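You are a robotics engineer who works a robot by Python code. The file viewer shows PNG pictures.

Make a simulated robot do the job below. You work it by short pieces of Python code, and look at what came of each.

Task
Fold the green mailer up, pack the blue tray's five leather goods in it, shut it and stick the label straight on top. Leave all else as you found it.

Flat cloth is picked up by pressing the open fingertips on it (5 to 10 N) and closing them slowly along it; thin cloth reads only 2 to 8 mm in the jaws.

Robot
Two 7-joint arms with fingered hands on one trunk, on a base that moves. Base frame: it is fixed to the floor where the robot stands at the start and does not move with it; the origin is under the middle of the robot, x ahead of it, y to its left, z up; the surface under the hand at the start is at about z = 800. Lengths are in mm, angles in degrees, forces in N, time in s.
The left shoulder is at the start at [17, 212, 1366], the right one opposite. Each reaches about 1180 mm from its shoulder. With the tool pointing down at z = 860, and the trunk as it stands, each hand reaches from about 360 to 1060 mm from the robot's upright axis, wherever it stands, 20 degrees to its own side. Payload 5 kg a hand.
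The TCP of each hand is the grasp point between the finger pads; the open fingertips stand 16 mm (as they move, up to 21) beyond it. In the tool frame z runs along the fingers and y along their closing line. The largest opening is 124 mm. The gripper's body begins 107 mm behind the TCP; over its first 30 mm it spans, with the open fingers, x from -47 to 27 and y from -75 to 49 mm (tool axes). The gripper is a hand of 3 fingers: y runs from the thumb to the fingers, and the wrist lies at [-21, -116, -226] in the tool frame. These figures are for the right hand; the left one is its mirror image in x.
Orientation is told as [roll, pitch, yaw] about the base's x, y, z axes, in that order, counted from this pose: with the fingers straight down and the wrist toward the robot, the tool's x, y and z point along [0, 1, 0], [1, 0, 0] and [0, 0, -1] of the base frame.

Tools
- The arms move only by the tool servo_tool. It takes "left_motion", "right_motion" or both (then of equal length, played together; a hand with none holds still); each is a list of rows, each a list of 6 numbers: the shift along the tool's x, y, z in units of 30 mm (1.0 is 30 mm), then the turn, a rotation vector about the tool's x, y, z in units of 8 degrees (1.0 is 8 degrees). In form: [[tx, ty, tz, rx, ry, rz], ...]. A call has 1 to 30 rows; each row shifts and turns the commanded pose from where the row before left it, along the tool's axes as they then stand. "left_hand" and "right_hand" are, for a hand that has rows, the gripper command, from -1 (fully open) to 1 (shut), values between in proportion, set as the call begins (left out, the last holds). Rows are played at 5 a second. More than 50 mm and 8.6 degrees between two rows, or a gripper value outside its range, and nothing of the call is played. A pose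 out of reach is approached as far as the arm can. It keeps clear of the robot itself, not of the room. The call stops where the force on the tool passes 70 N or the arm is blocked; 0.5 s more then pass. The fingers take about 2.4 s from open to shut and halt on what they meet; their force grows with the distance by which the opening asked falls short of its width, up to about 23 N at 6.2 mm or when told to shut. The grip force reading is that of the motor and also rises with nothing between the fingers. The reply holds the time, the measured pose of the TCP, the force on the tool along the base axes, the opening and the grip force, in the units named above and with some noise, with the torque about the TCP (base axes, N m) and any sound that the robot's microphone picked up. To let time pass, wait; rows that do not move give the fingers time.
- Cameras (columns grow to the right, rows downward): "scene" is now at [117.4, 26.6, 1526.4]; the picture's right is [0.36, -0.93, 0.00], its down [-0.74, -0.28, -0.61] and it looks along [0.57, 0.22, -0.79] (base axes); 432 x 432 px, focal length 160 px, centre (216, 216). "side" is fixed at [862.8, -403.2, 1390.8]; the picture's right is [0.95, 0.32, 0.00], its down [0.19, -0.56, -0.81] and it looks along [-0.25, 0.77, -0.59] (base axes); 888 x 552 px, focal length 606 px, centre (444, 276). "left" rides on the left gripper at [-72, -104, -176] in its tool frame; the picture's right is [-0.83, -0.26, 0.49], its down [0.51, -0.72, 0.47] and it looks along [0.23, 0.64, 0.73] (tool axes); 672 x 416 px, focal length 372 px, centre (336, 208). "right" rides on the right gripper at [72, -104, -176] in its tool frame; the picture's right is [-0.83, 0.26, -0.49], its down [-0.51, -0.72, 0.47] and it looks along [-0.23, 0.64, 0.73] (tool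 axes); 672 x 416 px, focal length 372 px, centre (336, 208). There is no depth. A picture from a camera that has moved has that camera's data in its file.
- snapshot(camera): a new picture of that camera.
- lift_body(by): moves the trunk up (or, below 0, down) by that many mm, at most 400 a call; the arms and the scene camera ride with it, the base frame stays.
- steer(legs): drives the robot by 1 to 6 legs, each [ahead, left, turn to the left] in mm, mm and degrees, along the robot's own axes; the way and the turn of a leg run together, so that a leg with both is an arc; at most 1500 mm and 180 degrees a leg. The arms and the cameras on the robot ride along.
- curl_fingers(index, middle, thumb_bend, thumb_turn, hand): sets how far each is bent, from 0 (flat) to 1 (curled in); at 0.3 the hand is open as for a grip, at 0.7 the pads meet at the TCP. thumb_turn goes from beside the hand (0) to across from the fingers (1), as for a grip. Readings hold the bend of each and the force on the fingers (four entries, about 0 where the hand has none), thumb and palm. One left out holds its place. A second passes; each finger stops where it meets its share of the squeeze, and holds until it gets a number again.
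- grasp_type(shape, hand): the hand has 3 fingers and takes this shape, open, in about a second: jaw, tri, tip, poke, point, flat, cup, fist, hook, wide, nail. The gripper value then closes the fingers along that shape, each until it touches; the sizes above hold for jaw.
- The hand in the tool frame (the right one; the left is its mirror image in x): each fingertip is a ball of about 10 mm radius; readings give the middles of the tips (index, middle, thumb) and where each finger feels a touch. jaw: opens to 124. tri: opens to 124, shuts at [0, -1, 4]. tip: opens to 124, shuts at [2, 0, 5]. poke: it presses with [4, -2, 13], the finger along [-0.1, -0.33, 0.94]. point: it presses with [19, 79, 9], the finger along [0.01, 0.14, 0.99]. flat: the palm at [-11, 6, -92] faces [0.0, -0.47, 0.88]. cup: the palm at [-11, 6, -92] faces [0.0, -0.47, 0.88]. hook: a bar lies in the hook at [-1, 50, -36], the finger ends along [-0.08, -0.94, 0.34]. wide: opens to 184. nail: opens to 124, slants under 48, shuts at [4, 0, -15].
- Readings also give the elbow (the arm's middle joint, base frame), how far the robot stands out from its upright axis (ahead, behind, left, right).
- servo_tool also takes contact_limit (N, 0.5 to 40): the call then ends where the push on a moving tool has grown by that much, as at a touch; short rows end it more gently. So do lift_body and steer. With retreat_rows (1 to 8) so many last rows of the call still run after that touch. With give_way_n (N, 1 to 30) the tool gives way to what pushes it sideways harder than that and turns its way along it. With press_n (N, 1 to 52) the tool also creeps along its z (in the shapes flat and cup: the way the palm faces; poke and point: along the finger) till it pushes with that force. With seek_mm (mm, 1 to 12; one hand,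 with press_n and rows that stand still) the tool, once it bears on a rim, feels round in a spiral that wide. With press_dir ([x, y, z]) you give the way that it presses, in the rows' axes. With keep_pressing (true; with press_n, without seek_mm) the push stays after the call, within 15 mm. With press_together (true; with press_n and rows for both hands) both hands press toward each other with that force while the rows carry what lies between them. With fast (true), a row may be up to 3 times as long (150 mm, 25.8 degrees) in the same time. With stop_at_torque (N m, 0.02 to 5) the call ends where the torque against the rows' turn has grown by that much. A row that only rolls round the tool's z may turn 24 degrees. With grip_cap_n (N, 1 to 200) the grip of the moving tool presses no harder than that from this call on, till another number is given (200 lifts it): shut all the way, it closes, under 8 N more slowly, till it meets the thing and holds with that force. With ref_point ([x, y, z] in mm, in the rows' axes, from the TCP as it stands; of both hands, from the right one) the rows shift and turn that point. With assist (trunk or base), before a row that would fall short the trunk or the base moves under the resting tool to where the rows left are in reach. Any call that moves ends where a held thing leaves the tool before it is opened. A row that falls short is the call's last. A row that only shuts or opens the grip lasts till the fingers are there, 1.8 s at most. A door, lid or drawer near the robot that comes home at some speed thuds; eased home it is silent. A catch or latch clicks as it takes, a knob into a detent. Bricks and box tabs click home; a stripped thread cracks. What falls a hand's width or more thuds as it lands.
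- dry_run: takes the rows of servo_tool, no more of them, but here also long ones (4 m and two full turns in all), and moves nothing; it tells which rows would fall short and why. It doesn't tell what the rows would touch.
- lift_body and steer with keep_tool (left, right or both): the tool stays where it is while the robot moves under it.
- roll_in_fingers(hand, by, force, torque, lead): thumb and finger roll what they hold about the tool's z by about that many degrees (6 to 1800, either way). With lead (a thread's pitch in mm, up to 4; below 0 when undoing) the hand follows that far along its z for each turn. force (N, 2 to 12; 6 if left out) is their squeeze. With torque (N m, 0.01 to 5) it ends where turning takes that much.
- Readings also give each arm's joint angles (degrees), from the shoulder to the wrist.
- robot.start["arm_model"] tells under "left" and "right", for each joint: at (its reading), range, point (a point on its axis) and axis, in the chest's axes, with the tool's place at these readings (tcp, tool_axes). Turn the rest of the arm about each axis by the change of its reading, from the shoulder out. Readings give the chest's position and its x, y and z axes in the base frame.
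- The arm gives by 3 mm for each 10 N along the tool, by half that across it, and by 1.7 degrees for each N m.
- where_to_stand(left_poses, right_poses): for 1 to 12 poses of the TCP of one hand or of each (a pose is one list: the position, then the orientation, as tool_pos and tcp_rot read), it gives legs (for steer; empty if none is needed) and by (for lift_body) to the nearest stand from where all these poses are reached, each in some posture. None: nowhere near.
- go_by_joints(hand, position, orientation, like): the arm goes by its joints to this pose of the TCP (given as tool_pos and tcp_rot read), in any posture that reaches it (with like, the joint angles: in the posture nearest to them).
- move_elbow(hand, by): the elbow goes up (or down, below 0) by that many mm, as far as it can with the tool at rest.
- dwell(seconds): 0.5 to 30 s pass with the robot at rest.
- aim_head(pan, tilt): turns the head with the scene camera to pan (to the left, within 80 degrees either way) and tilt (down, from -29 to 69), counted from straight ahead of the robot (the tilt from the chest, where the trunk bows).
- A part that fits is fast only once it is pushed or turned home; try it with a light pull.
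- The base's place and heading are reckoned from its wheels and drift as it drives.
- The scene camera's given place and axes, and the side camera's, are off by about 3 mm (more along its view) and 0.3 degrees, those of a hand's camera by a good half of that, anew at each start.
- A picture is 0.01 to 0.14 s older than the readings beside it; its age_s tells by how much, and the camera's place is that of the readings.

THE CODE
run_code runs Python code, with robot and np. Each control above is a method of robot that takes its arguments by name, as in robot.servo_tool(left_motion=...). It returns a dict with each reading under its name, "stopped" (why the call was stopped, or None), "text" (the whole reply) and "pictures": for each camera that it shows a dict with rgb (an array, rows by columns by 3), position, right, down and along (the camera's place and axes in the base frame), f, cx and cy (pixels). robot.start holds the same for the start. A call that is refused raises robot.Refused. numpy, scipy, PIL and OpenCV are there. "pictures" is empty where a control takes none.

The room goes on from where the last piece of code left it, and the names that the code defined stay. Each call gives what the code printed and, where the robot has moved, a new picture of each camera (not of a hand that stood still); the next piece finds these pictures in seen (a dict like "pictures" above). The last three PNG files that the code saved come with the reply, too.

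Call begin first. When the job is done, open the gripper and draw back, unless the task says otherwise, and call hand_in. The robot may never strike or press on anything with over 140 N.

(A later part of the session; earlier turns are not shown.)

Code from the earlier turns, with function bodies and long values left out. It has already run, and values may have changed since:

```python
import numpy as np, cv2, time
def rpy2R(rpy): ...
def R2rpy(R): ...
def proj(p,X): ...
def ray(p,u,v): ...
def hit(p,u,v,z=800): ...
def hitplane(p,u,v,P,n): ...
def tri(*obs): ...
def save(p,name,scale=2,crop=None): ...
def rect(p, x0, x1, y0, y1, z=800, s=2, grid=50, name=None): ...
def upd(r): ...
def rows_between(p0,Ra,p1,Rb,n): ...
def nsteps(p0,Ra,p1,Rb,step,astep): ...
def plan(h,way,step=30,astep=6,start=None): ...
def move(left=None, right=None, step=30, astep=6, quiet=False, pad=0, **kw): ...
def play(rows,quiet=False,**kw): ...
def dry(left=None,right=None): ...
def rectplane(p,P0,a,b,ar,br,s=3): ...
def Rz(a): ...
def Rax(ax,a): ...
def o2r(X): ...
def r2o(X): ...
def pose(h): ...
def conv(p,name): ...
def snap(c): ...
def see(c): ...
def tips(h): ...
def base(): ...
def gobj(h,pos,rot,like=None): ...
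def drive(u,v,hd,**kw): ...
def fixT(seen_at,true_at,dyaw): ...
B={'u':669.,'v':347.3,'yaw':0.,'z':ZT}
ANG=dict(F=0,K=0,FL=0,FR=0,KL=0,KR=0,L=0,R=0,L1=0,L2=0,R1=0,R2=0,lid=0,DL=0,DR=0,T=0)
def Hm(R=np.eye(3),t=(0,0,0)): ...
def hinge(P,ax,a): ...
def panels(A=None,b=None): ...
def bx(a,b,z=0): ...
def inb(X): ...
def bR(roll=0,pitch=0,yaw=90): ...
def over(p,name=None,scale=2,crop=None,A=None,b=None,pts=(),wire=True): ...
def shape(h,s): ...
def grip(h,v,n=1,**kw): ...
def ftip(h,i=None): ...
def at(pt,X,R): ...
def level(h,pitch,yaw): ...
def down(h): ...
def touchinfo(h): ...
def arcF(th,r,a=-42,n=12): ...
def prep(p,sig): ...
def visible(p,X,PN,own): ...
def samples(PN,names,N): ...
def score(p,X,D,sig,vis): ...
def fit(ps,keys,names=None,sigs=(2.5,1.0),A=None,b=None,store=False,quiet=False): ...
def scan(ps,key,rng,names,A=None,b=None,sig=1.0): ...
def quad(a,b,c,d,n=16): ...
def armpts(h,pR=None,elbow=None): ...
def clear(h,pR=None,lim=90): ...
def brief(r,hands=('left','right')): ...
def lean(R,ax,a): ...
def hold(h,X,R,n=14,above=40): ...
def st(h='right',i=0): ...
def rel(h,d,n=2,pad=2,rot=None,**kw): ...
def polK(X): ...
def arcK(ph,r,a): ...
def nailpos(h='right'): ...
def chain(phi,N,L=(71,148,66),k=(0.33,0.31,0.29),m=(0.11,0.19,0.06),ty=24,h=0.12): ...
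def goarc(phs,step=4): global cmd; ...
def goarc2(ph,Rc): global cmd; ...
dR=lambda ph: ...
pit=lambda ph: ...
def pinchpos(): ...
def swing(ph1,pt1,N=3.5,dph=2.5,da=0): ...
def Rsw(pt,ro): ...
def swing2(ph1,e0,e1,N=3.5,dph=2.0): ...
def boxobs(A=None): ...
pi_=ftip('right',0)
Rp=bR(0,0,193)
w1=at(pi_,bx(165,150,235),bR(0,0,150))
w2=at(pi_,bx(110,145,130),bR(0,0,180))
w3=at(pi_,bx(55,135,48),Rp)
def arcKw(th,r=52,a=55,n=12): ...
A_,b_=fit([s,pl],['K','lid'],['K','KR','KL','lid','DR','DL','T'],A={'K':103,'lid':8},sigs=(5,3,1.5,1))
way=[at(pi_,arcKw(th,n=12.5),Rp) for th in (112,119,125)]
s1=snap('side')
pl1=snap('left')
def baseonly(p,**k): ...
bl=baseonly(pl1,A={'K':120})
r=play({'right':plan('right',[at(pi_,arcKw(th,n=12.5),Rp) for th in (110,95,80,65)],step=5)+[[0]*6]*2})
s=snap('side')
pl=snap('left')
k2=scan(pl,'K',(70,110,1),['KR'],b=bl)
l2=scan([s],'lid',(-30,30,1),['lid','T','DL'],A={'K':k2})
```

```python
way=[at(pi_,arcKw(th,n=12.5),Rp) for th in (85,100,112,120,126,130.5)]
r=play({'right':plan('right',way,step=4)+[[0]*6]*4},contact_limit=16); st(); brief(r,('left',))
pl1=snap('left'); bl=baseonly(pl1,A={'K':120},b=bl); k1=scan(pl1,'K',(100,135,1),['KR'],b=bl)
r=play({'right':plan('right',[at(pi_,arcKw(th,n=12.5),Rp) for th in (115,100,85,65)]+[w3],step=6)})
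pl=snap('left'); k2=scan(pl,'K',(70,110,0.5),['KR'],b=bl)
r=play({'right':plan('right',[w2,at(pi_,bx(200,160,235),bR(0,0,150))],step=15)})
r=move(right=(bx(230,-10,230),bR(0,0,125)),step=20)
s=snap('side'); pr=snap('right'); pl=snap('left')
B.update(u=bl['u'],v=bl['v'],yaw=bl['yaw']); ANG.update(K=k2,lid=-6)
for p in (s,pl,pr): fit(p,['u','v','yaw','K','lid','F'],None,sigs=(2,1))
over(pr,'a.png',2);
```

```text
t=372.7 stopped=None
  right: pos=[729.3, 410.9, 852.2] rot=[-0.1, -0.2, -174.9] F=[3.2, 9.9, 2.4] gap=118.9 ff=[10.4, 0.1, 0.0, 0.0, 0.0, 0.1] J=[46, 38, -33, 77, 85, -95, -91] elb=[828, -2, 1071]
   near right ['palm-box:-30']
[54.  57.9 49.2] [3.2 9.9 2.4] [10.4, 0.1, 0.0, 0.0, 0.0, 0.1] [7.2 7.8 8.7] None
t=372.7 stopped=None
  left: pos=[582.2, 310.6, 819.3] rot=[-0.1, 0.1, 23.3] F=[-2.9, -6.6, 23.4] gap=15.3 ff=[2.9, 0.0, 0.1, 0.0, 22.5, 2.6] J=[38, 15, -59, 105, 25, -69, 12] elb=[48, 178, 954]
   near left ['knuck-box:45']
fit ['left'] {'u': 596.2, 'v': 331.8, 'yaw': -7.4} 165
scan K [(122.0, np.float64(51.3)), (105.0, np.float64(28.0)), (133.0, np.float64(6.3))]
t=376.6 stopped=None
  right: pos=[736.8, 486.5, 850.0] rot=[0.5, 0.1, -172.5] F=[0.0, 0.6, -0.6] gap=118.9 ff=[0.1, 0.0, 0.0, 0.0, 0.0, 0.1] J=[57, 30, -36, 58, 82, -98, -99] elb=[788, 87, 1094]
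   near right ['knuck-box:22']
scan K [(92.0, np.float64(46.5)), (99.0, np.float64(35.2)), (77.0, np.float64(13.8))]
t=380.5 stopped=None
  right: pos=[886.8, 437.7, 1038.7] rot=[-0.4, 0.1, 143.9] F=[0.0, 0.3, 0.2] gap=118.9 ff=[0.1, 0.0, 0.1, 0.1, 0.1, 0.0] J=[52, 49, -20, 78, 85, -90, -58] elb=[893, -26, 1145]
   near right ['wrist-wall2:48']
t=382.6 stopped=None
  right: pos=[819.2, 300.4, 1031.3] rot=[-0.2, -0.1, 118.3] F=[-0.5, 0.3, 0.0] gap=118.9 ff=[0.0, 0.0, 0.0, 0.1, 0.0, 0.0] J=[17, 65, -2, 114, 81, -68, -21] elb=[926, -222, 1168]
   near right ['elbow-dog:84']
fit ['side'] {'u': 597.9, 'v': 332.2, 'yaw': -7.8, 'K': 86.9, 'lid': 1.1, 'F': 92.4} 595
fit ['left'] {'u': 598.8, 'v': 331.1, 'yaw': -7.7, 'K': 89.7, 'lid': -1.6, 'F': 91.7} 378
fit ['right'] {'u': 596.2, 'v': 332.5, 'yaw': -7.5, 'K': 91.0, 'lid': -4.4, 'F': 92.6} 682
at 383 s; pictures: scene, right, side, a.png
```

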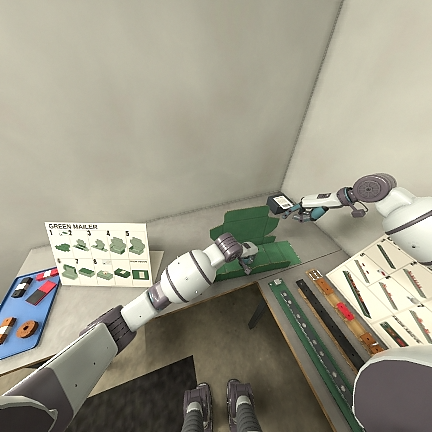

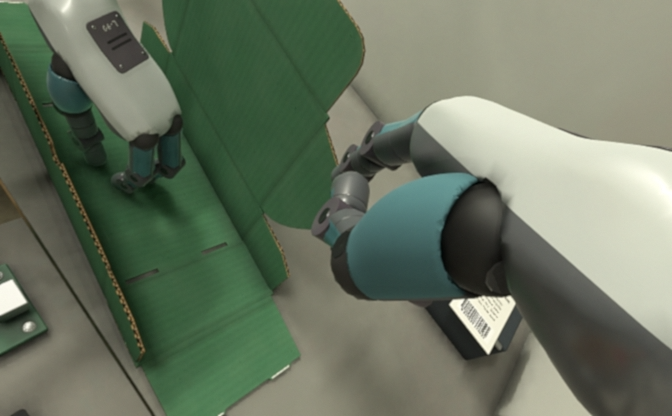

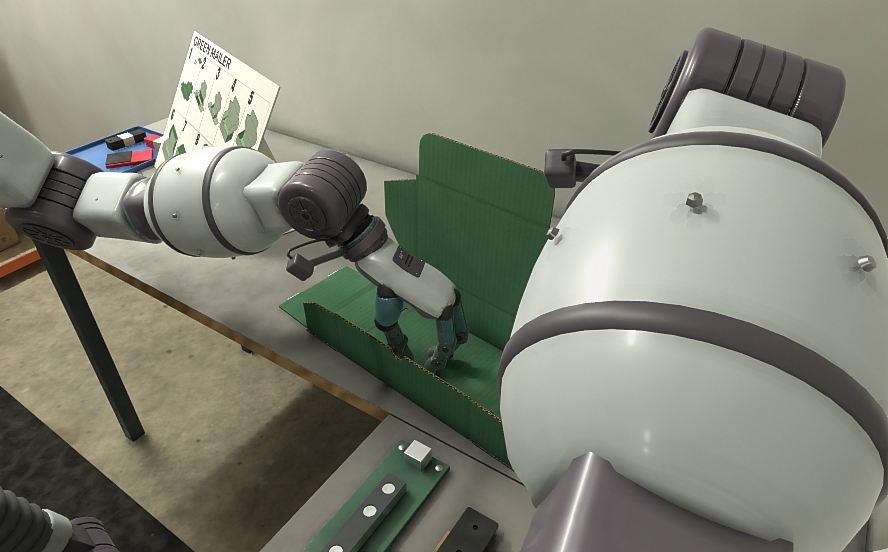

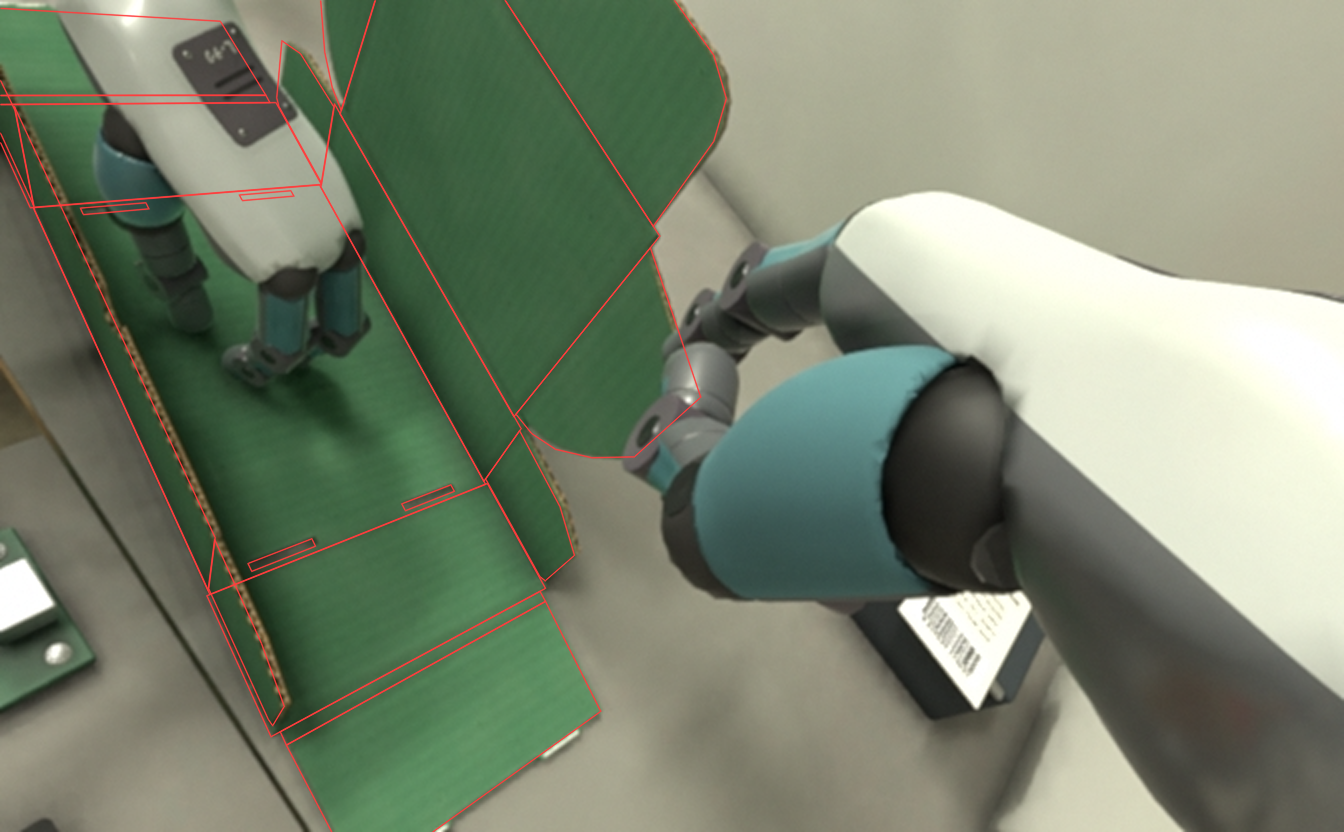

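```python
B.update(u=597.5,v=332,yaw=-7.7); ANG.update(K=90,lid=-2.5,F=91.5); boxobs()
def earpt(sx,sy,th,r=48,n=13,z=36):
    t=np.radians(th)   # sx: +1 right, sy: -1 front,+1 back
    d=np.array([sx*np.cos(t),-sy*np.sin(t)]); nn=np.array([sx*np.sin(t),sy*np.cos(t)])
    q=np.array([sx*115.5,sy*75.7])+r*d+n*nn; return bx(q[0],q[1],z)
def Rfr(th): return bR(0,-8,np.interp(th,[0,90,130],[118,150,160]))
r=move(right=at(pi_,earpt(1,-1,-15,z=130),Rfr(0)),step=20)
r=move(right=at(pi_,earpt(1,-1,-15),Rfr(0)),step=10,contact_limit=4)
def pushear(h,sx,sy,ths,Rf,**k):
    way=[at(ftip(h,0),earpt(sx,sy,th,**k),Rf(th)) for th in ths]
    r=play({h:plan(h,way,step=6)+[[0]*6]*3},contact_limit=8,quiet=True); st(h); return r
r=pushear('right',1,-1,range(0,116,15),Rfr); r=pushear('right',1,-1,[115],Rfr); brief(r,('right',))
p1=snap('left'); bl=baseonly(p1); e1=scan(p1,'FR',(95,135,1),['FR'],b=bl)
r=pushear('right',1,-1,[100,85,70,55],Rfr)
p2=snap('left'); e2=scan(p2,'FR',(60,110,1),['FR'],b=bl)
pr=snap('right'); br=baseonly(pr); scan(pr,'FR',(60,110,1),['FR'],b=br)
over(p1,'a.png',3,crop=(200,0,520,250),A={'FR':e1},b=bl); over(p2,'b.png',3,crop=(200,0,520,250),A={'FR':e2},b=bl); over(pr,'c.png',2,A={'FR':e2},b=br);
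```

```text
t=385.1 stopped=None
  right: pos=[783.7, 144.4, 924.5] rot=[0.4, -8.3, 110.2] F=[0.7, 0.0, 0.7] gap=118.9 ff=[0.0, 0.0, 0.1, 0.0, 0.1, 0.0] J=[-27, 48, 28, 127, 74, -55, -28] elb=[807, -423, 1101]
t=390.1 stopped=None
  right: pos=[785.1, 144.0, 828.3] rot=[0.1, -7.9, 110.2] F=[0.4, 0.6, 0.3] gap=118.9 ff=[0.1, 0.0, 0.0, 0.1, 0.0, 0.0] J=[-25, 44, 19, 120, 71, -49, -35] elb=[786, -420, 1076]
   near right ['knuck-bench2:52', 'knuck-box:76']
[114.  -25.4  35.6] [ 1.1 -0.   0.1] [0.9, 0.1, 0.1, 0.0, 0.1, 0.0] [5.7 7.1 7.5] None
[109.5 -25.3  37.8] [ 0.8 -0.  -0.1] [0.8, 0.0, 0.1, 0.1, 0.1, 0.1] [7.1 6.6 6.5] None
t=398.3 stopped=None
  right: pos=[778.6, 267.5, 830.1] rot=[0.1, -7.9, 148.6] F=[0.8, -0.0, -0.1] gap=118.9 ff=[0.8, 0.0, 0.1, 0.1, 0.1, 0.1] J=[11, 51, -7, 98, 92, -71, -69] elb=[860, -226, 1062]
   near right ['fore-dog:52', 'knuck-bench2:79', 'knuck-box:47']
fit ['left'] {'u': 597.4, 'v': 330.9, 'yaw': -7.3} 146
scan FR [(110.0, np.float64(35.2)), (123.0, np.float64(14.8)), (131.0, np.float64(12.5))]
[153.2 -44.9  35.2] [ 0.4 -0.1  0.2] [0.0, 0.1, 0.0, 0.1, 0.1, 0.0] None None
scan FR [(76.0, np.float64(47.4)), (70.0, np.float64(29.4)), (92.0, np.float64(18.8))]
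fit ['right'] {'u': 595.8, 'v': 332.6, 'yaw': -7.4} 194
scan FR [(92.0, np.float64(33.0)), (84.0, np.float64(28.2)), (73.0, np.float64(25.7))]
at 401 s; pictures: scene, right, side, a.png, b.png, c.png
```

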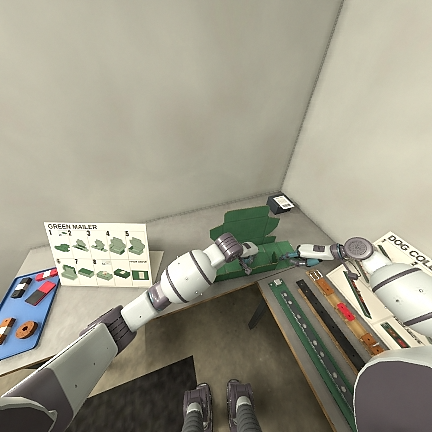

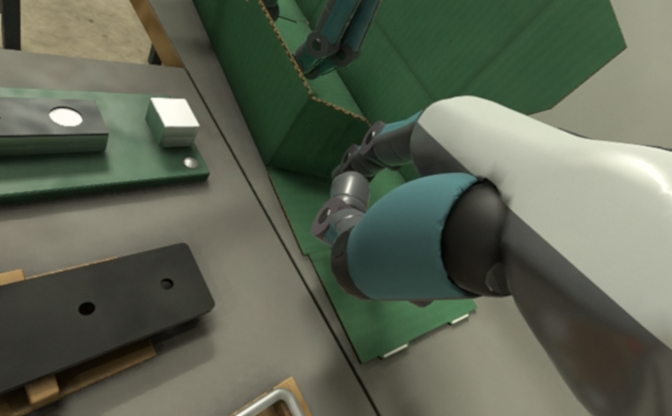

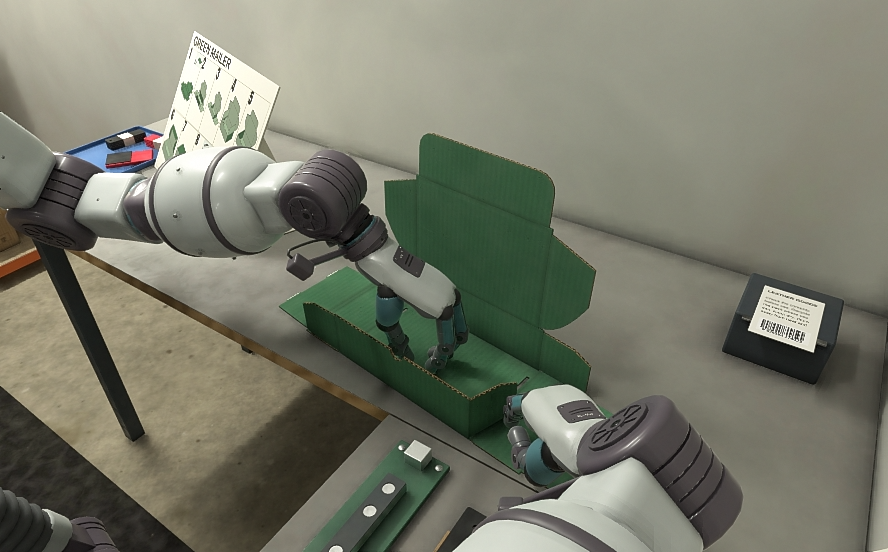

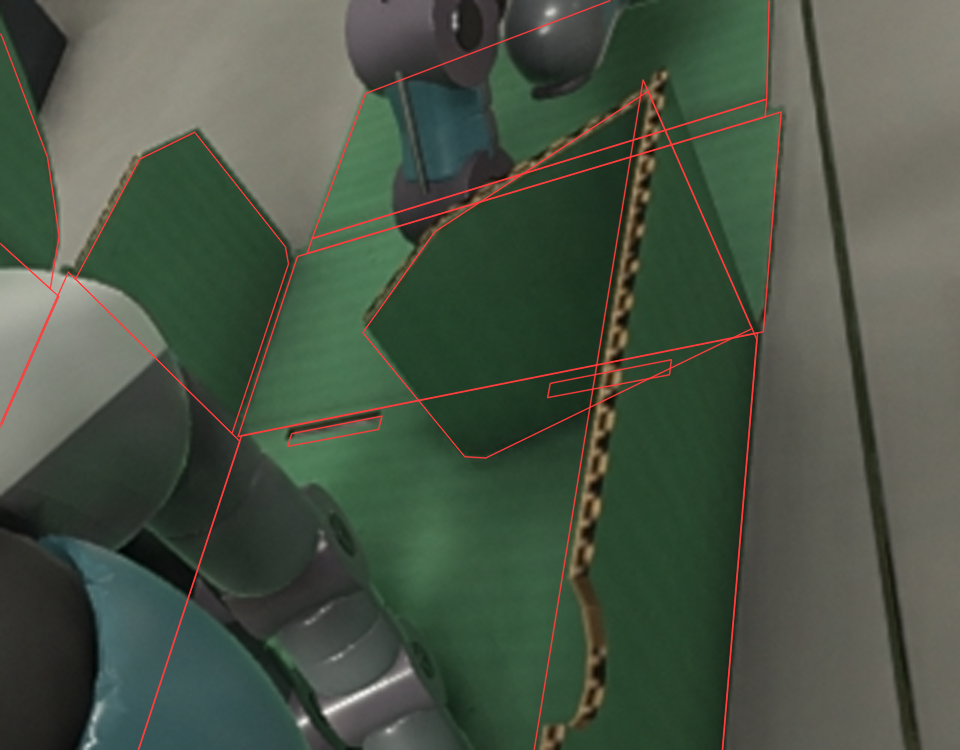

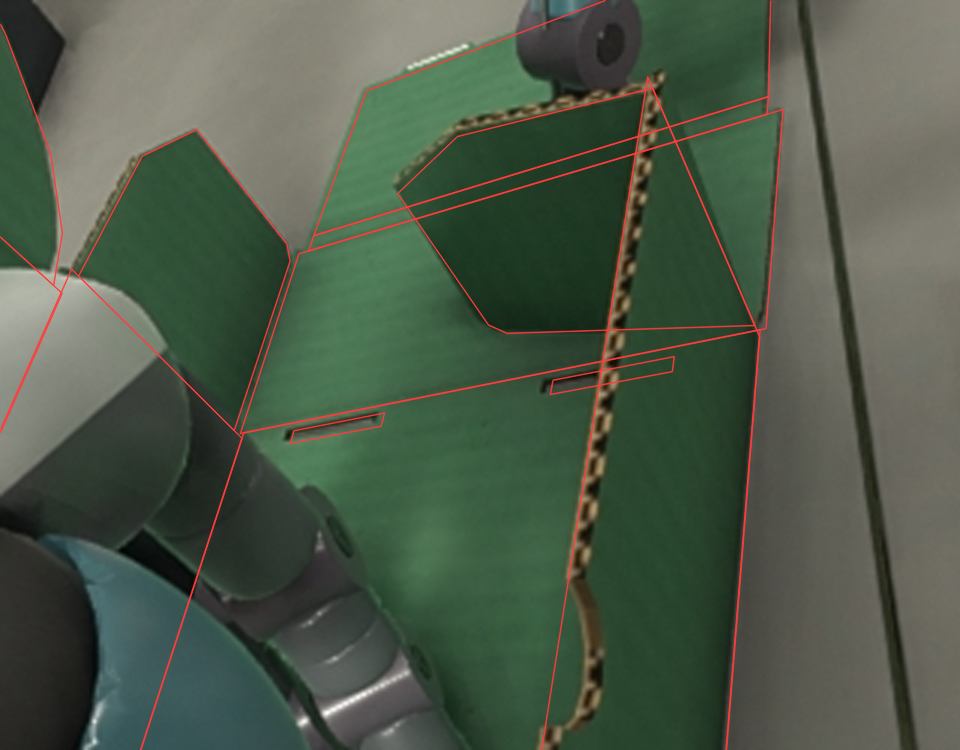

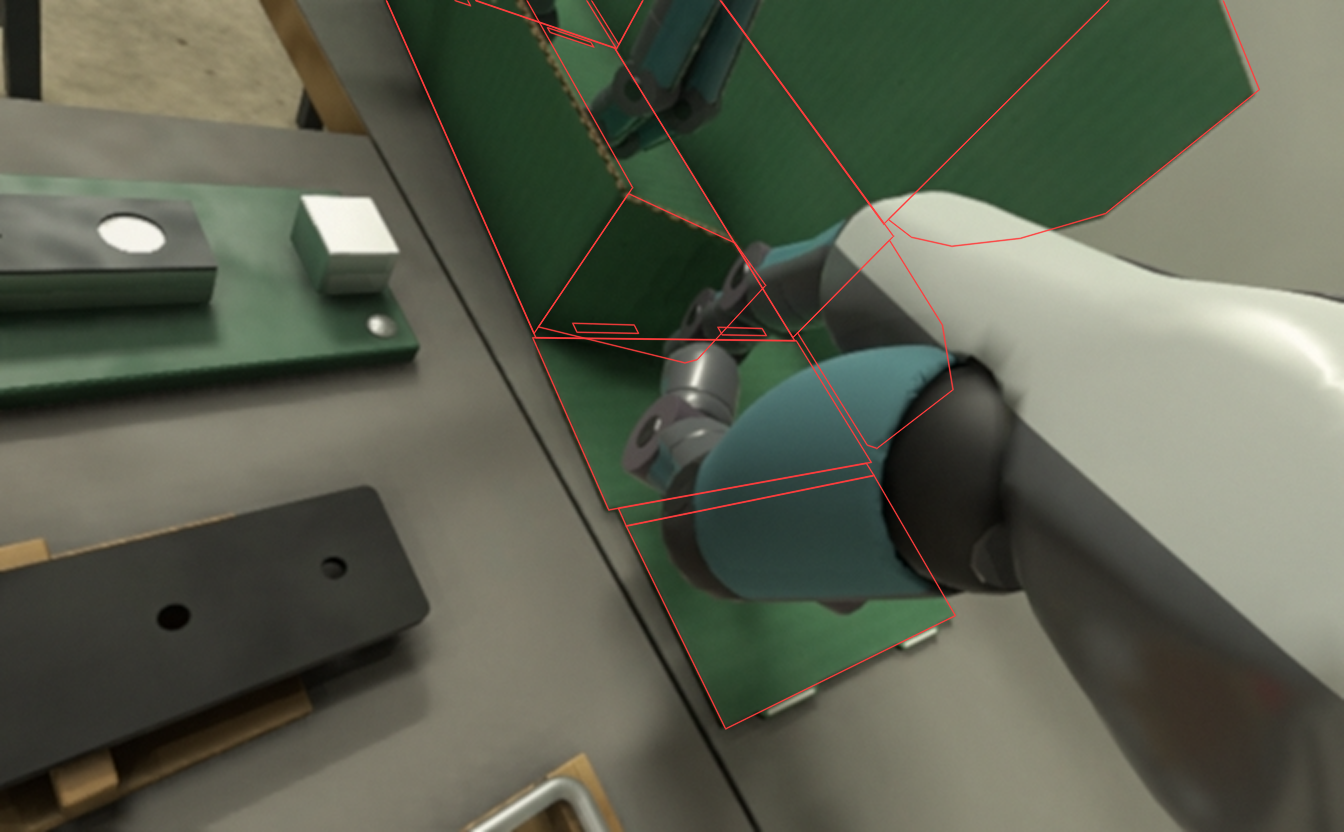

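```python
r=pushear('right',1,-1,[75,90,105,118,129],Rfr)
p1=snap('left'); e1=scan(p1,'FR',(100,140,1),['FR'],b=bl)
r=pushear('right',1,-1,[115,100,85,70],Rfr)
p2=snap('left'); e2=scan(p2,'FR',(70,110,1),['FR'],b=bl); ANG['FR']=e2; boxobs()
def Rkr(th): return bR(0,np.interp(th,[0,60,130],[5,0,-3]),np.interp(th,[0,15,55,130],[165,165,146,146]))
r=move(right=at(pi_,bx(160,-30,60),Rkr(0)),step=15)
r=move(right=at(pi_,bx(205,20,95),Rkr(0)),step=15)
over(p2,'b.png',3,crop=(200,0,520,250),b=bl);
```

```text
[ 94.6 -29.2  36.2] [0.6 0.2 0.2] [0.9, 0.0, 0.0, 0.0, 0.0, 0.0] [6.6 7.1 6.8] None
scan FR [(126.0, np.float64(37.4)), (122.0, np.float64(31.6)), (109.0, np.float64(22.7))]
[142.4 -38.   34.1] [0.2 0.  0.1] [0.0, 0.0, 0.0, 0.1, 0.0, 0.0] None None
scan FR [(85.0, np.float64(40.6)), (75.0, np.float64(25.4)), (99.0, np.float64(19.9))]
t=409.6 stopped=None
  right: pos=[831.4, 269.7, 871.5] rot=[0.2, 5.4, 157.4] F=[0.1, -0.4, 0.2] gap=118.9 ff=[0.0, 0.0, 0.0, 0.0, 0.0, 0.0] J=[22, 56, -14, 97, 87, -81, -69] elb=[895, -189, 1102]
   near right ['fore-dog:59', 'knuck-box:73']
t=411.1 stopped=None
  right: pos=[882.0, 310.9, 905.4] rot=[-0.1, 4.8, 156.9] F=[-0.6, 0.8, -1.1] gap=118.9 ff=[0.1, 0.0, 0.0, 0.0, 0.0, 0.0] J=[31, 55, -16, 88, 88, -87, -73] elb=[898, -140, 1109]
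   near right ['fore-dog:42', 'wrist-wall2:61', 'knuck-box:67']
at 411 s; pictures: scene, right, side, b.png
```

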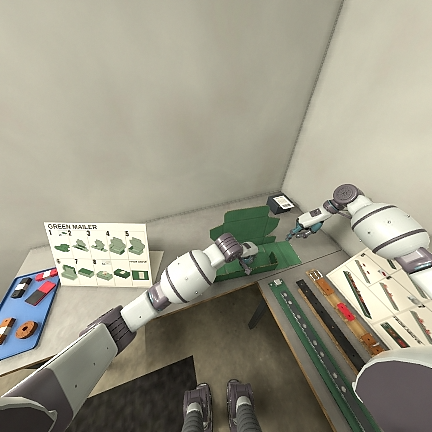

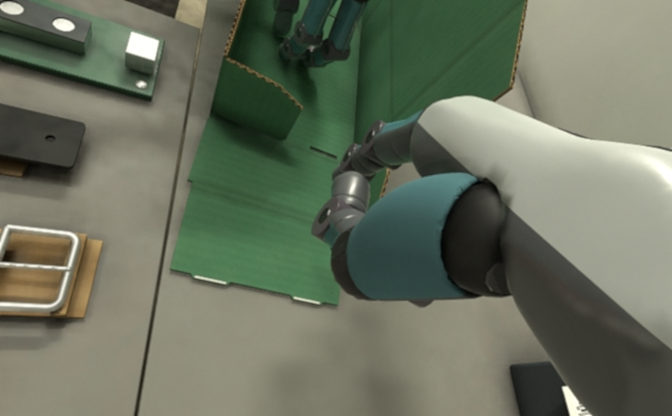

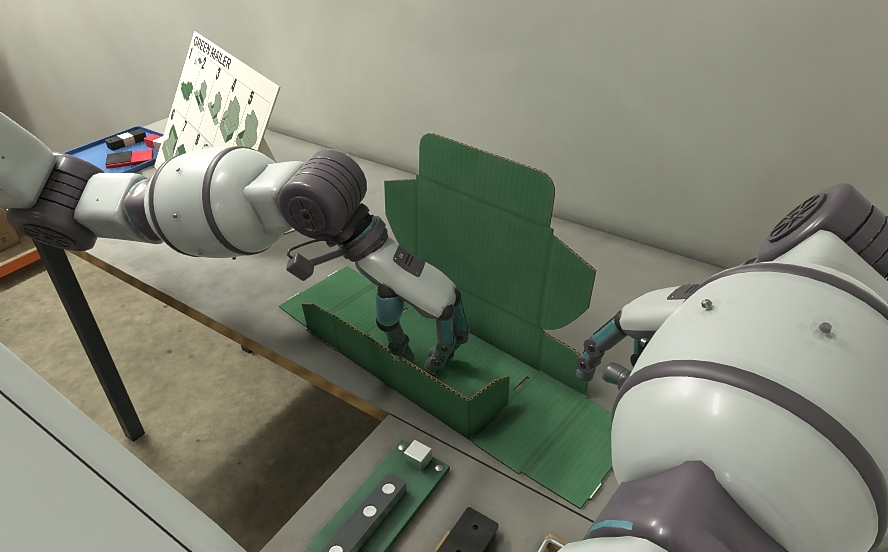

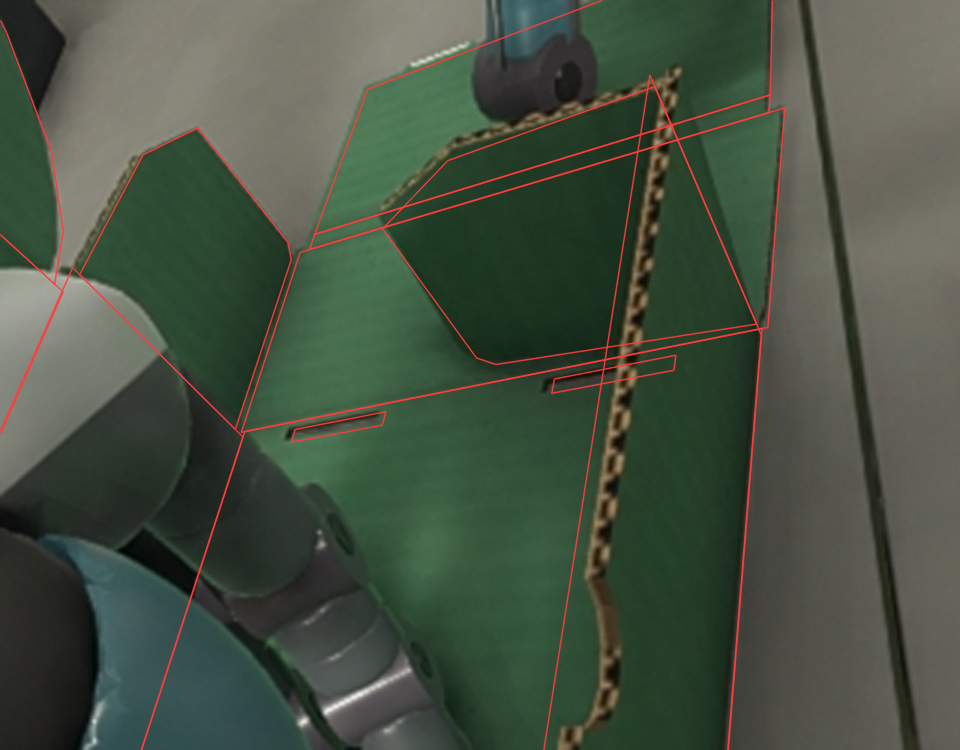

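```python
r=move(right=at(pi_,bx(207,100,45),Rkr(0)),step=10,contact_limit=4)
r=move(right=at(pi_,bx(176,100,36),Rkr(0)),step=6,contact_limit=3)
def pushear2(h,sx,sy,ths,Rf,rr=lambda th:np.interp(th,[0,40,80],[59,57,48])):
    way=[at(ftip(h,0),earpt(sx,sy,th,r=rr(th)),Rf(th)) for th in ths]
    r=play({h:plan(h,way,step=6)+[[0]*6]*3},contact_limit=6,quiet=True); st(h); return r
if not r['stopped']:
    r=pushear2('right',1,1,[0,15,30,45,60],Rkr); brief(r,('right',))
    save(snap('left'),'a.png',3,crop=(150,0,520,250))
```

```text
t=415.4 stopped=None
  right: pos=[894.6, 390.3, 855.1] rot=[-0.2, 5.0, 157.5] F=[-0.7, 0.1, -0.4] gap=118.9 ff=[0.1, 0.0, 0.1, 0.0, 0.1, 0.0] J=[43, 46, -22, 71, 81, -87, -80] elb=[868, -53, 1088]
   near right ['fore-dog:41', 'wrist-wall2:50', 'knuck-box:54']
t=417.1 stopped=None
  right: pos=[862.9, 394.5, 848.0] rot=[0.1, 5.1, 157.3] F=[-0.7, 0.3, -0.9] gap=118.9 ff=[0.0, 0.0, 0.0, 0.1, 0.0, 0.1] J=[42, 44, -23, 74, 80, -86, -77] elb=[858, -52, 1081]
   near right ['fore-dog:57', 'wrist-wall2:81', 'knuck-box:25']
[152.7  35.5  35.9] [ 0.6  0.8 -0.2] [0.7, 0.0, 0.0, 0.1, 0.1, 0.0] [ 8.2  7.6 -2.2] None
t=422.1 stopped=None
  right: pos=[823.9, 308.9, 838.2] rot=[0.2, 0.1, 138.4] F=[0.6, 0.8, -0.2] gap=118.9 ff=[0.7, 0.0, 0.0, 0.1, 0.1, 0.0] J=[19, 51, -11, 95, 82, -71, -57] elb=[871, -191, 1066]
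   near right ['fore-dog:50', 'knuck-box:34']
at 422 s; pictures: scene, right, side, a.png
```

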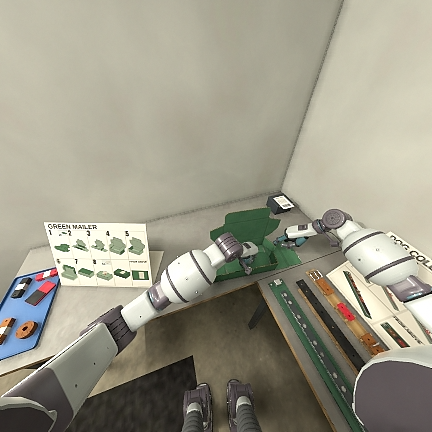

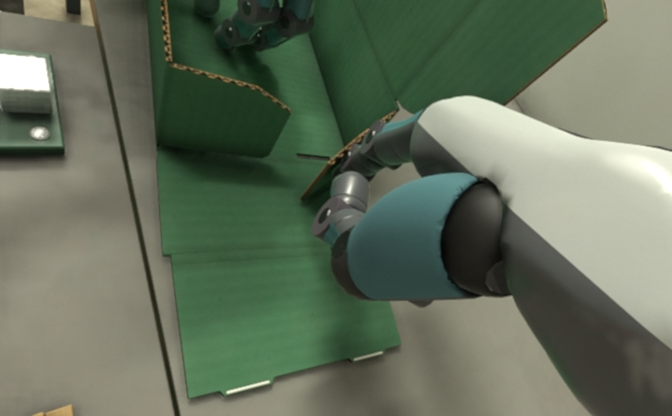

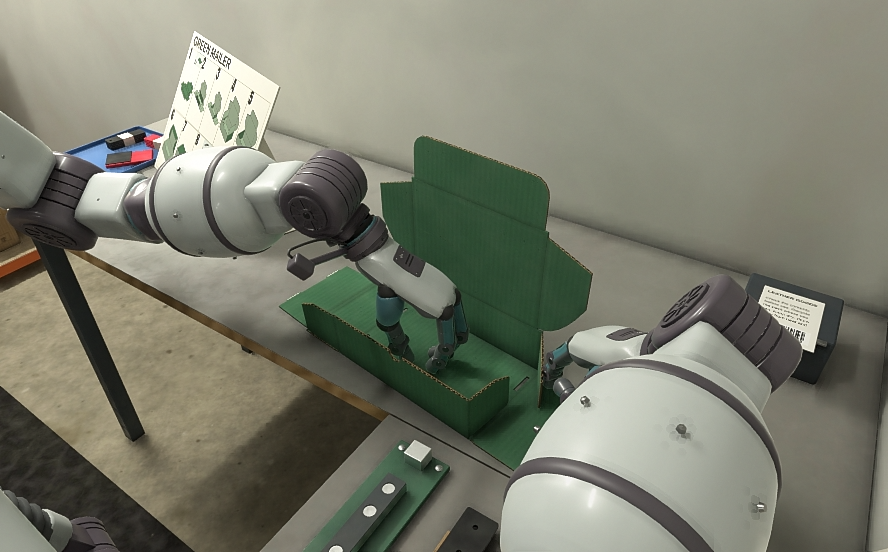

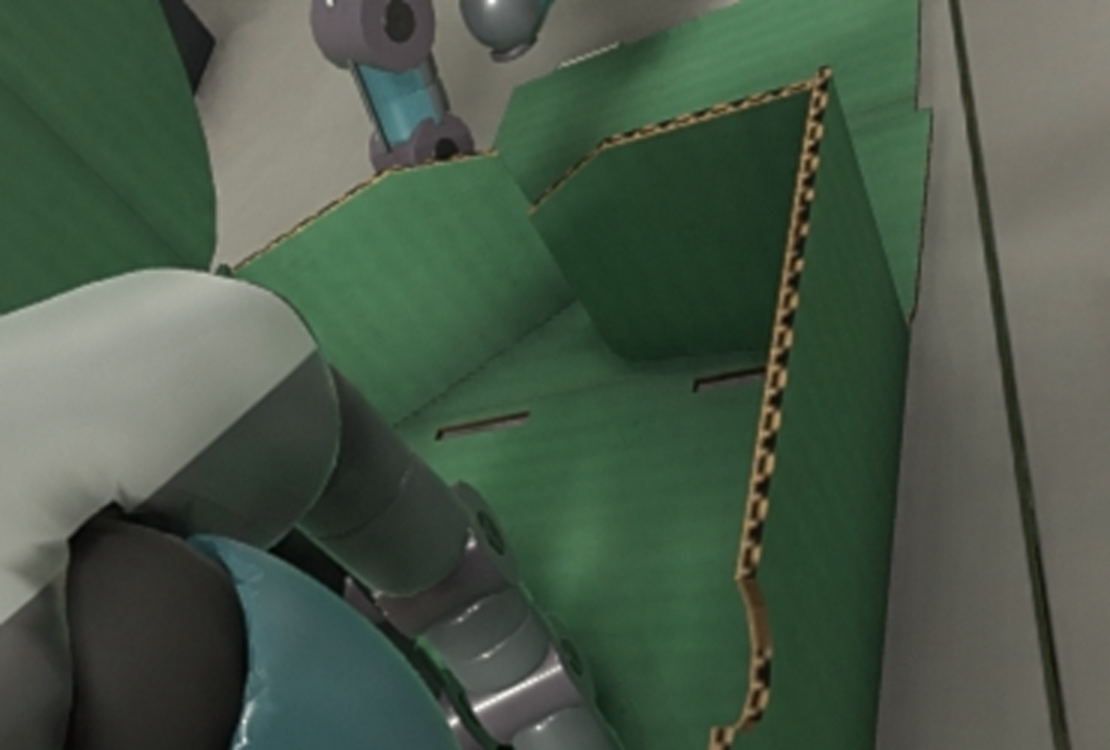

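```python
def Rkr(th): return bR(0,np.interp(th,[0,60,130],[5,0,-3]),np.interp(th,[0,15,55,130],[165,165,146,154]))
r=pushear2('right',1,1,[75,90,105,118,131],Rkr)
p1=snap('left'); e1=scan(p1,'KR',(100,140,1),['KR'],b=bl)
r=pushear2('right',1,1,[115,100,85,70],Rkr)
r=move(right=at(pi_,bx(190,10,110),bR(0,0,140)),step=15)
p2=snap('left'); e2=scan(p2,'KR',(70,110,1),['KR'],b=bl); ANG['KR']=e2; boxobs()
r=shape('right','jaw'); r=grip('right',-0.5)
r=move(right=(bx(200,-40,170),bR(0,0,125)),step=15)
pr=snap('right'); s=snap('side')
for p in (s,pr,p2): A_,b_=fit(p,['u','v','yaw','K','lid','F','FR','KR'],None,sigs=(1.5,0.8))
over(p1,'a.png',3,crop=(200,0,520,250),A={'KR':e1},b=bl);over(p2,'b.png',3,crop=(200,0,520,250),A=A_,b=b_); save(pr,'c.png',2)
```

```text
[95.4 33.  35.4] [ 1.  -0.7 -0. ] [1.1, 0.0, 0.0, 0.0, 0.0, 0.1] [-3.6  9.9  7.7] None
scan KR [(127.0, np.float64(20.2)), (101.0, np.float64(15.5)), (114.0, np.float64(14.0))]
[143.9  31.4  33.9] [-0.   0.2  0.1] [0.1, 0.1, 0.1, 0.0, 0.0, 0.0] None None
t=430.5 stopped=None
  right: pos=[853.2, 270.9, 914.5] rot=[0.2, 0.0, 132.4] F=[-0.2, 0.4, -0.1] gap=118.9 ff=[0.0, 0.0, 0.0, 0.0, 0.0, 0.0] J=[11, 59, -2, 103, 86, -70, -48] elb=[895, -235, 1116]
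   near right ['fore-dog:62', 'knuck-box:86']
scan KR [(89.0, np.float64(39.4)), (93.0, np.float64(35.5)), (101.0, np.float64(23.2))]
t=433.1 stopped=None
  right: pos=[853.0, 271.0, 914.6] rot=[0.2, 0.0, 132.4] F=[-0.1, -0.1, -0.0] gap=94.2 ff=[0.1, 0.0, 0.0, 0.0, 0.1, 0.0] J=[11, 59, -2, 103, 86, -70, -48] elb=[898, -237, 1113]
   near right ['fore-dog:60', 'knuck-box:86']
t=434.8 stopped=None
  right: pos=[789.2, 266.4, 974.0] rot=[-0.5, 0.1, 117.2] F=[0.1, 0.9, -0.1] gap=91.5 ff=[0.1, 0.0, 0.0, 0.0, 0.1, 0.0] J=[6, 60, 3, 118, 74, -66, -19] elb=[902, -262, 1126]
   near right ['elbow-dog:85']
fit ['side'] {'u': 598.3, 'v': 332.6, 'yaw': -7.7, 'K': 82.9, 'lid': 1.0, 'F': 88.4, 'FR': 95.1, 'KR': 83.6} 439
fit ['right'] {'u': 597.8, 'v': 334.3, 'yaw': -7.6, 'K': 87.2, 'lid': -3.4, 'F': 88.8, 'FR': 85.1, 'KR': 90.6} 555
fit ['left'] {'u': 597.1, 'v': 332.1, 'yaw': -7.6, 'K': 99.6, 'lid': -10.8, 'F': 88.9, 'FR': 86.7, 'KR': 93.5} 342
at 435 s; pictures: scene, right, side, a.png, b.png, c.png
```

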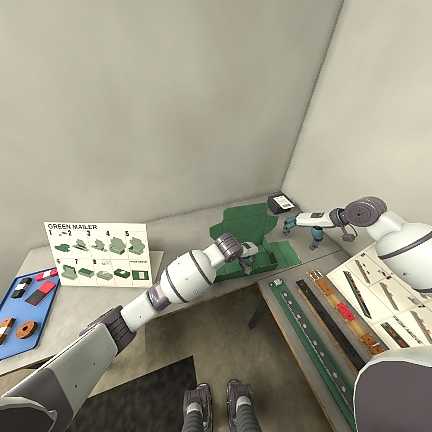

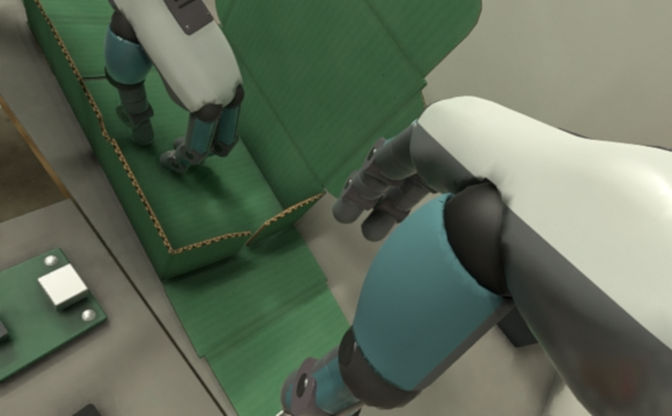

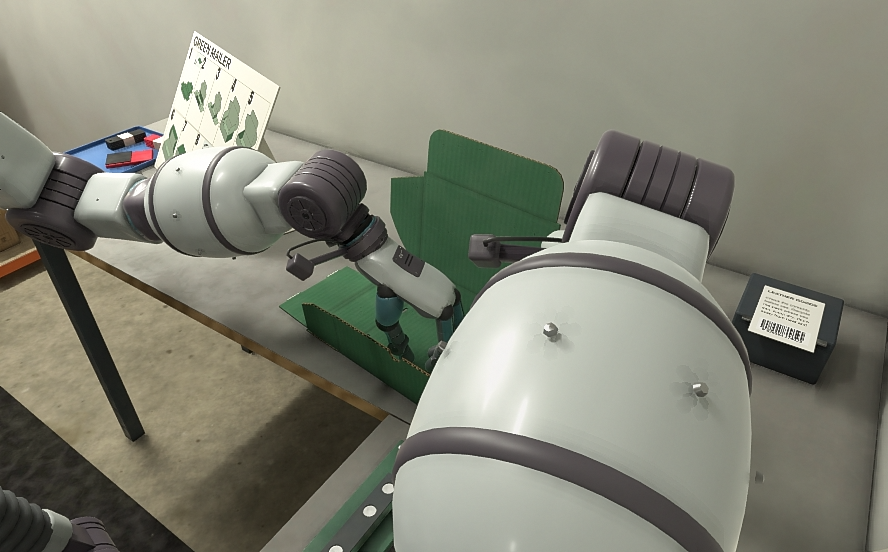

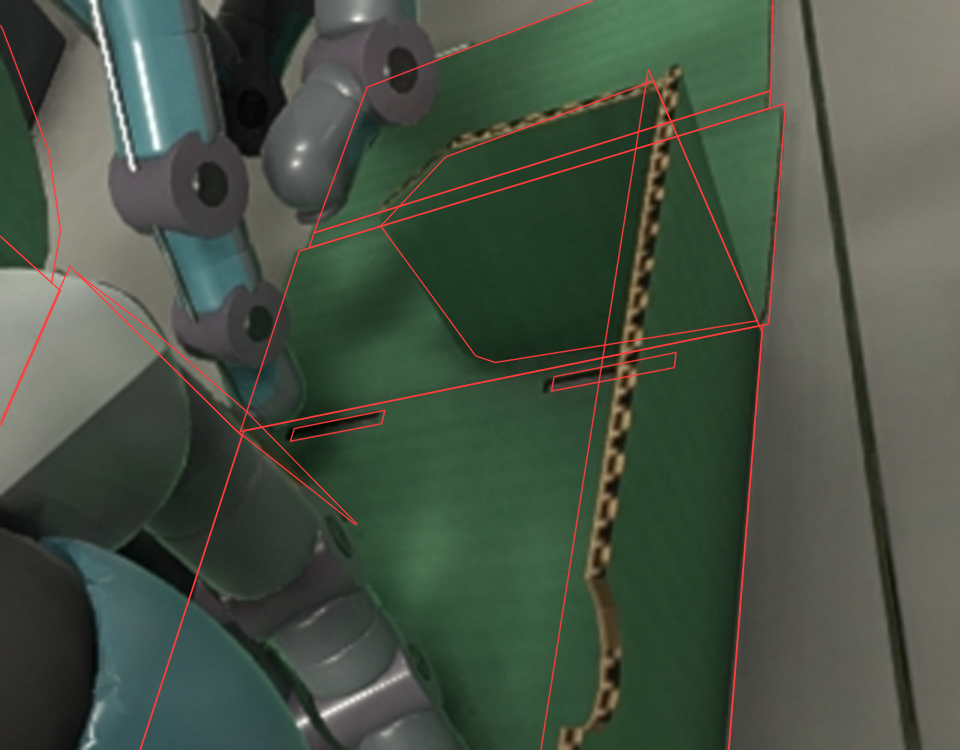

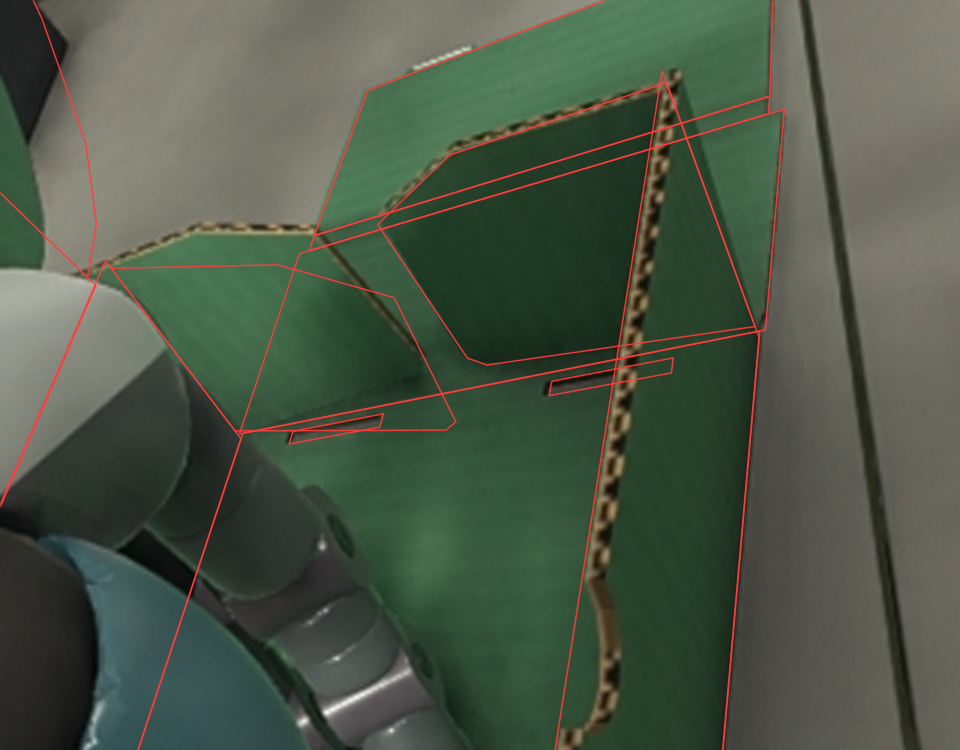

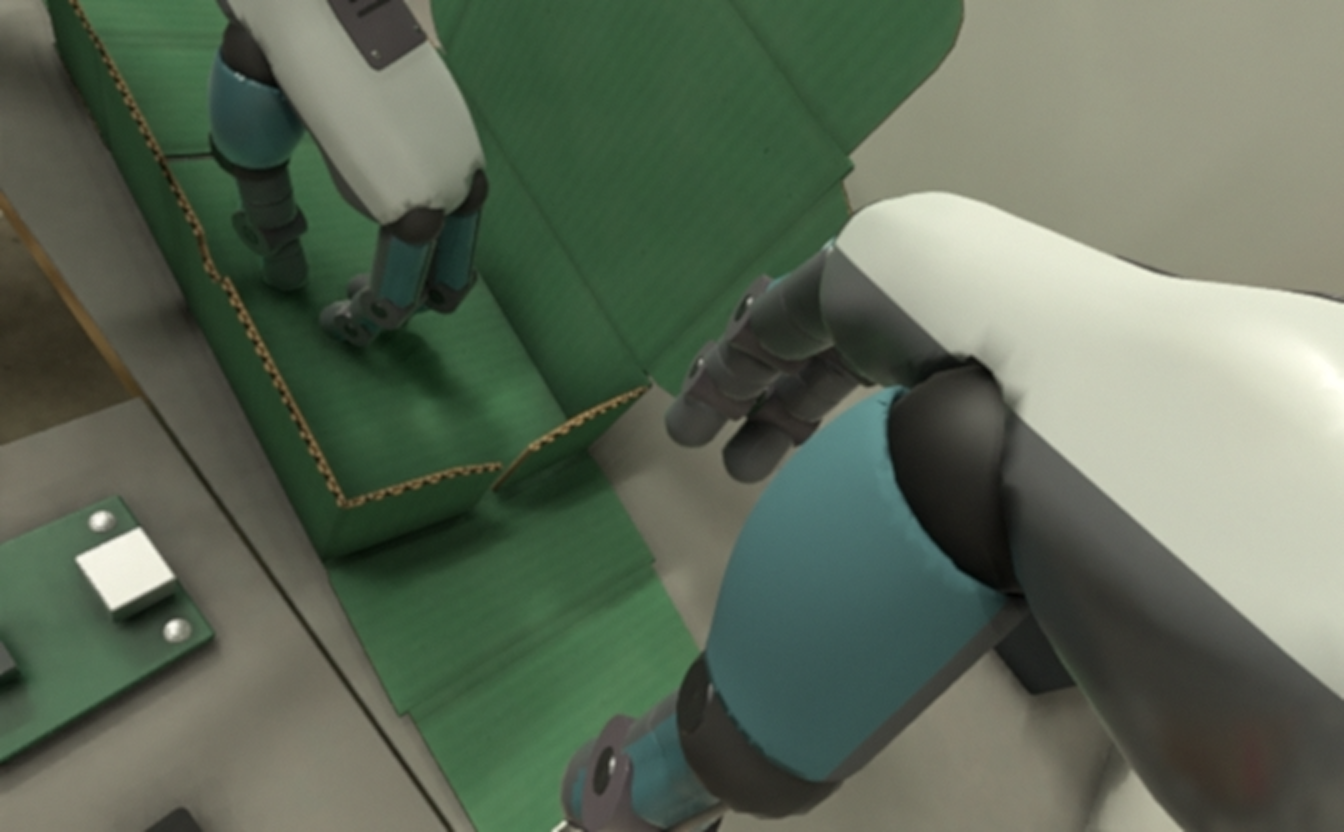

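```python
B.update(u=597.6,v=332.8,yaw=-7.6); ANG.update(K=87.5,lid=-3,F=88.8,FR=86,KR=90); boxobs()
p,R=pose('left'); r=move(left=(p+[0,0,110],None),step=15)
r=move(left=((380,230,1000),(0,0,50)))
Rg=bR(0,0,90)
r=move(right=(bx(35,-80,130),Rg),right_hand=0.1)
r=move(right=(bx(35,-77,42),Rg),step=10,contact_limit=3)
r=grip('right',1,10); touchinfo('right')
```

```text
t=436.9 stopped=None
  left: pos=[581.7, 312.8, 917.6] rot=[0.1, -0.1, 23.5] F=[-0.5, -0.3, -0.6] gap=15.6 ff=[0.1, 0.0, 0.0, 0.0, 0.0, 0.0] J=[43, 14, -56, 113, 28, -80, 14] elb=[63, 211, 976]
   near left ['knuck-box:67']
t=438.9 stopped=None
  left: pos=[396.3, 238.3, 990.6] rot=[-0.1, 0.3, 47.7] F=[-0.9, -1.1, -0.9] gap=15.7 ff=[0.0, 0.1, 0.0, 0.1, 0.0, 0.0] J=[32, 27, -49, 144, 17, -101, 37] elb=[-59, 148, 960]
  !! left hand out of reach, approached as far as the arm can: row 8 (row 8: joint 4 at its end (1 is at the shoulder); short by 19.0 mm and 2.0 degrees)
t=440.5 stopped=None
  right: pos=[617.5, 250.1, 934.7] rot=[0.4, -0.1, 82.2] F=[-0.0, -0.3, -0.5] gap=56.2 ff=[0.0, 0.0, 0.0, 0.0, 0.0, 0.0] J=[6, 41, -12, 139, 23, -84, 32] elb=[791, -246, 995]
   near right ['elbow-bench2:50']
t=445.2 stopped=None
  right: pos=[625.4, 250.5, 845.0] rot=[-0.1, 0.2, 82.2] F=[0.1, 0.0, 0.0] gap=56.2 ff=[0.0, 0.1, 0.0, 0.0, 0.0, 0.0] J=[0, 39, -14, 131, 17, -72, 30] elb=[770, -277, 986]
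   near right ['elbow-bench2:41', 'knuck-box:45']
t=449.4 stopped=None
  right: pos=[625.4, 250.4, 844.9] rot=[-0.1, 0.1, 82.3] F=[-0.1, 0.1, 0.1] gap=0.9 ff=[12.6, 8.4, 0.0, 0.0, 21.1, 0.1] J=[0, 39, -14, 131, 17, -72, 30] elb=[770, -277, 986]
   near right ['elbow-bench2:41', 'knuck-box:44']
  tips [[618.4, 259.6, 840.4], [642.9, 257.4, 840.0], [623.9, 241.5, 841.8]] touch [([616.6, 253.6, 839.7], [0.9, -6.2, 0.7]), ([641.3, 250.5, 840.0], [0.7, -7.1, 0.0]), ([624.9, 250.4, 843.2], [0.2, 8.9, -1.4])]
at 449 s; pictures: scene, right, left, side
```

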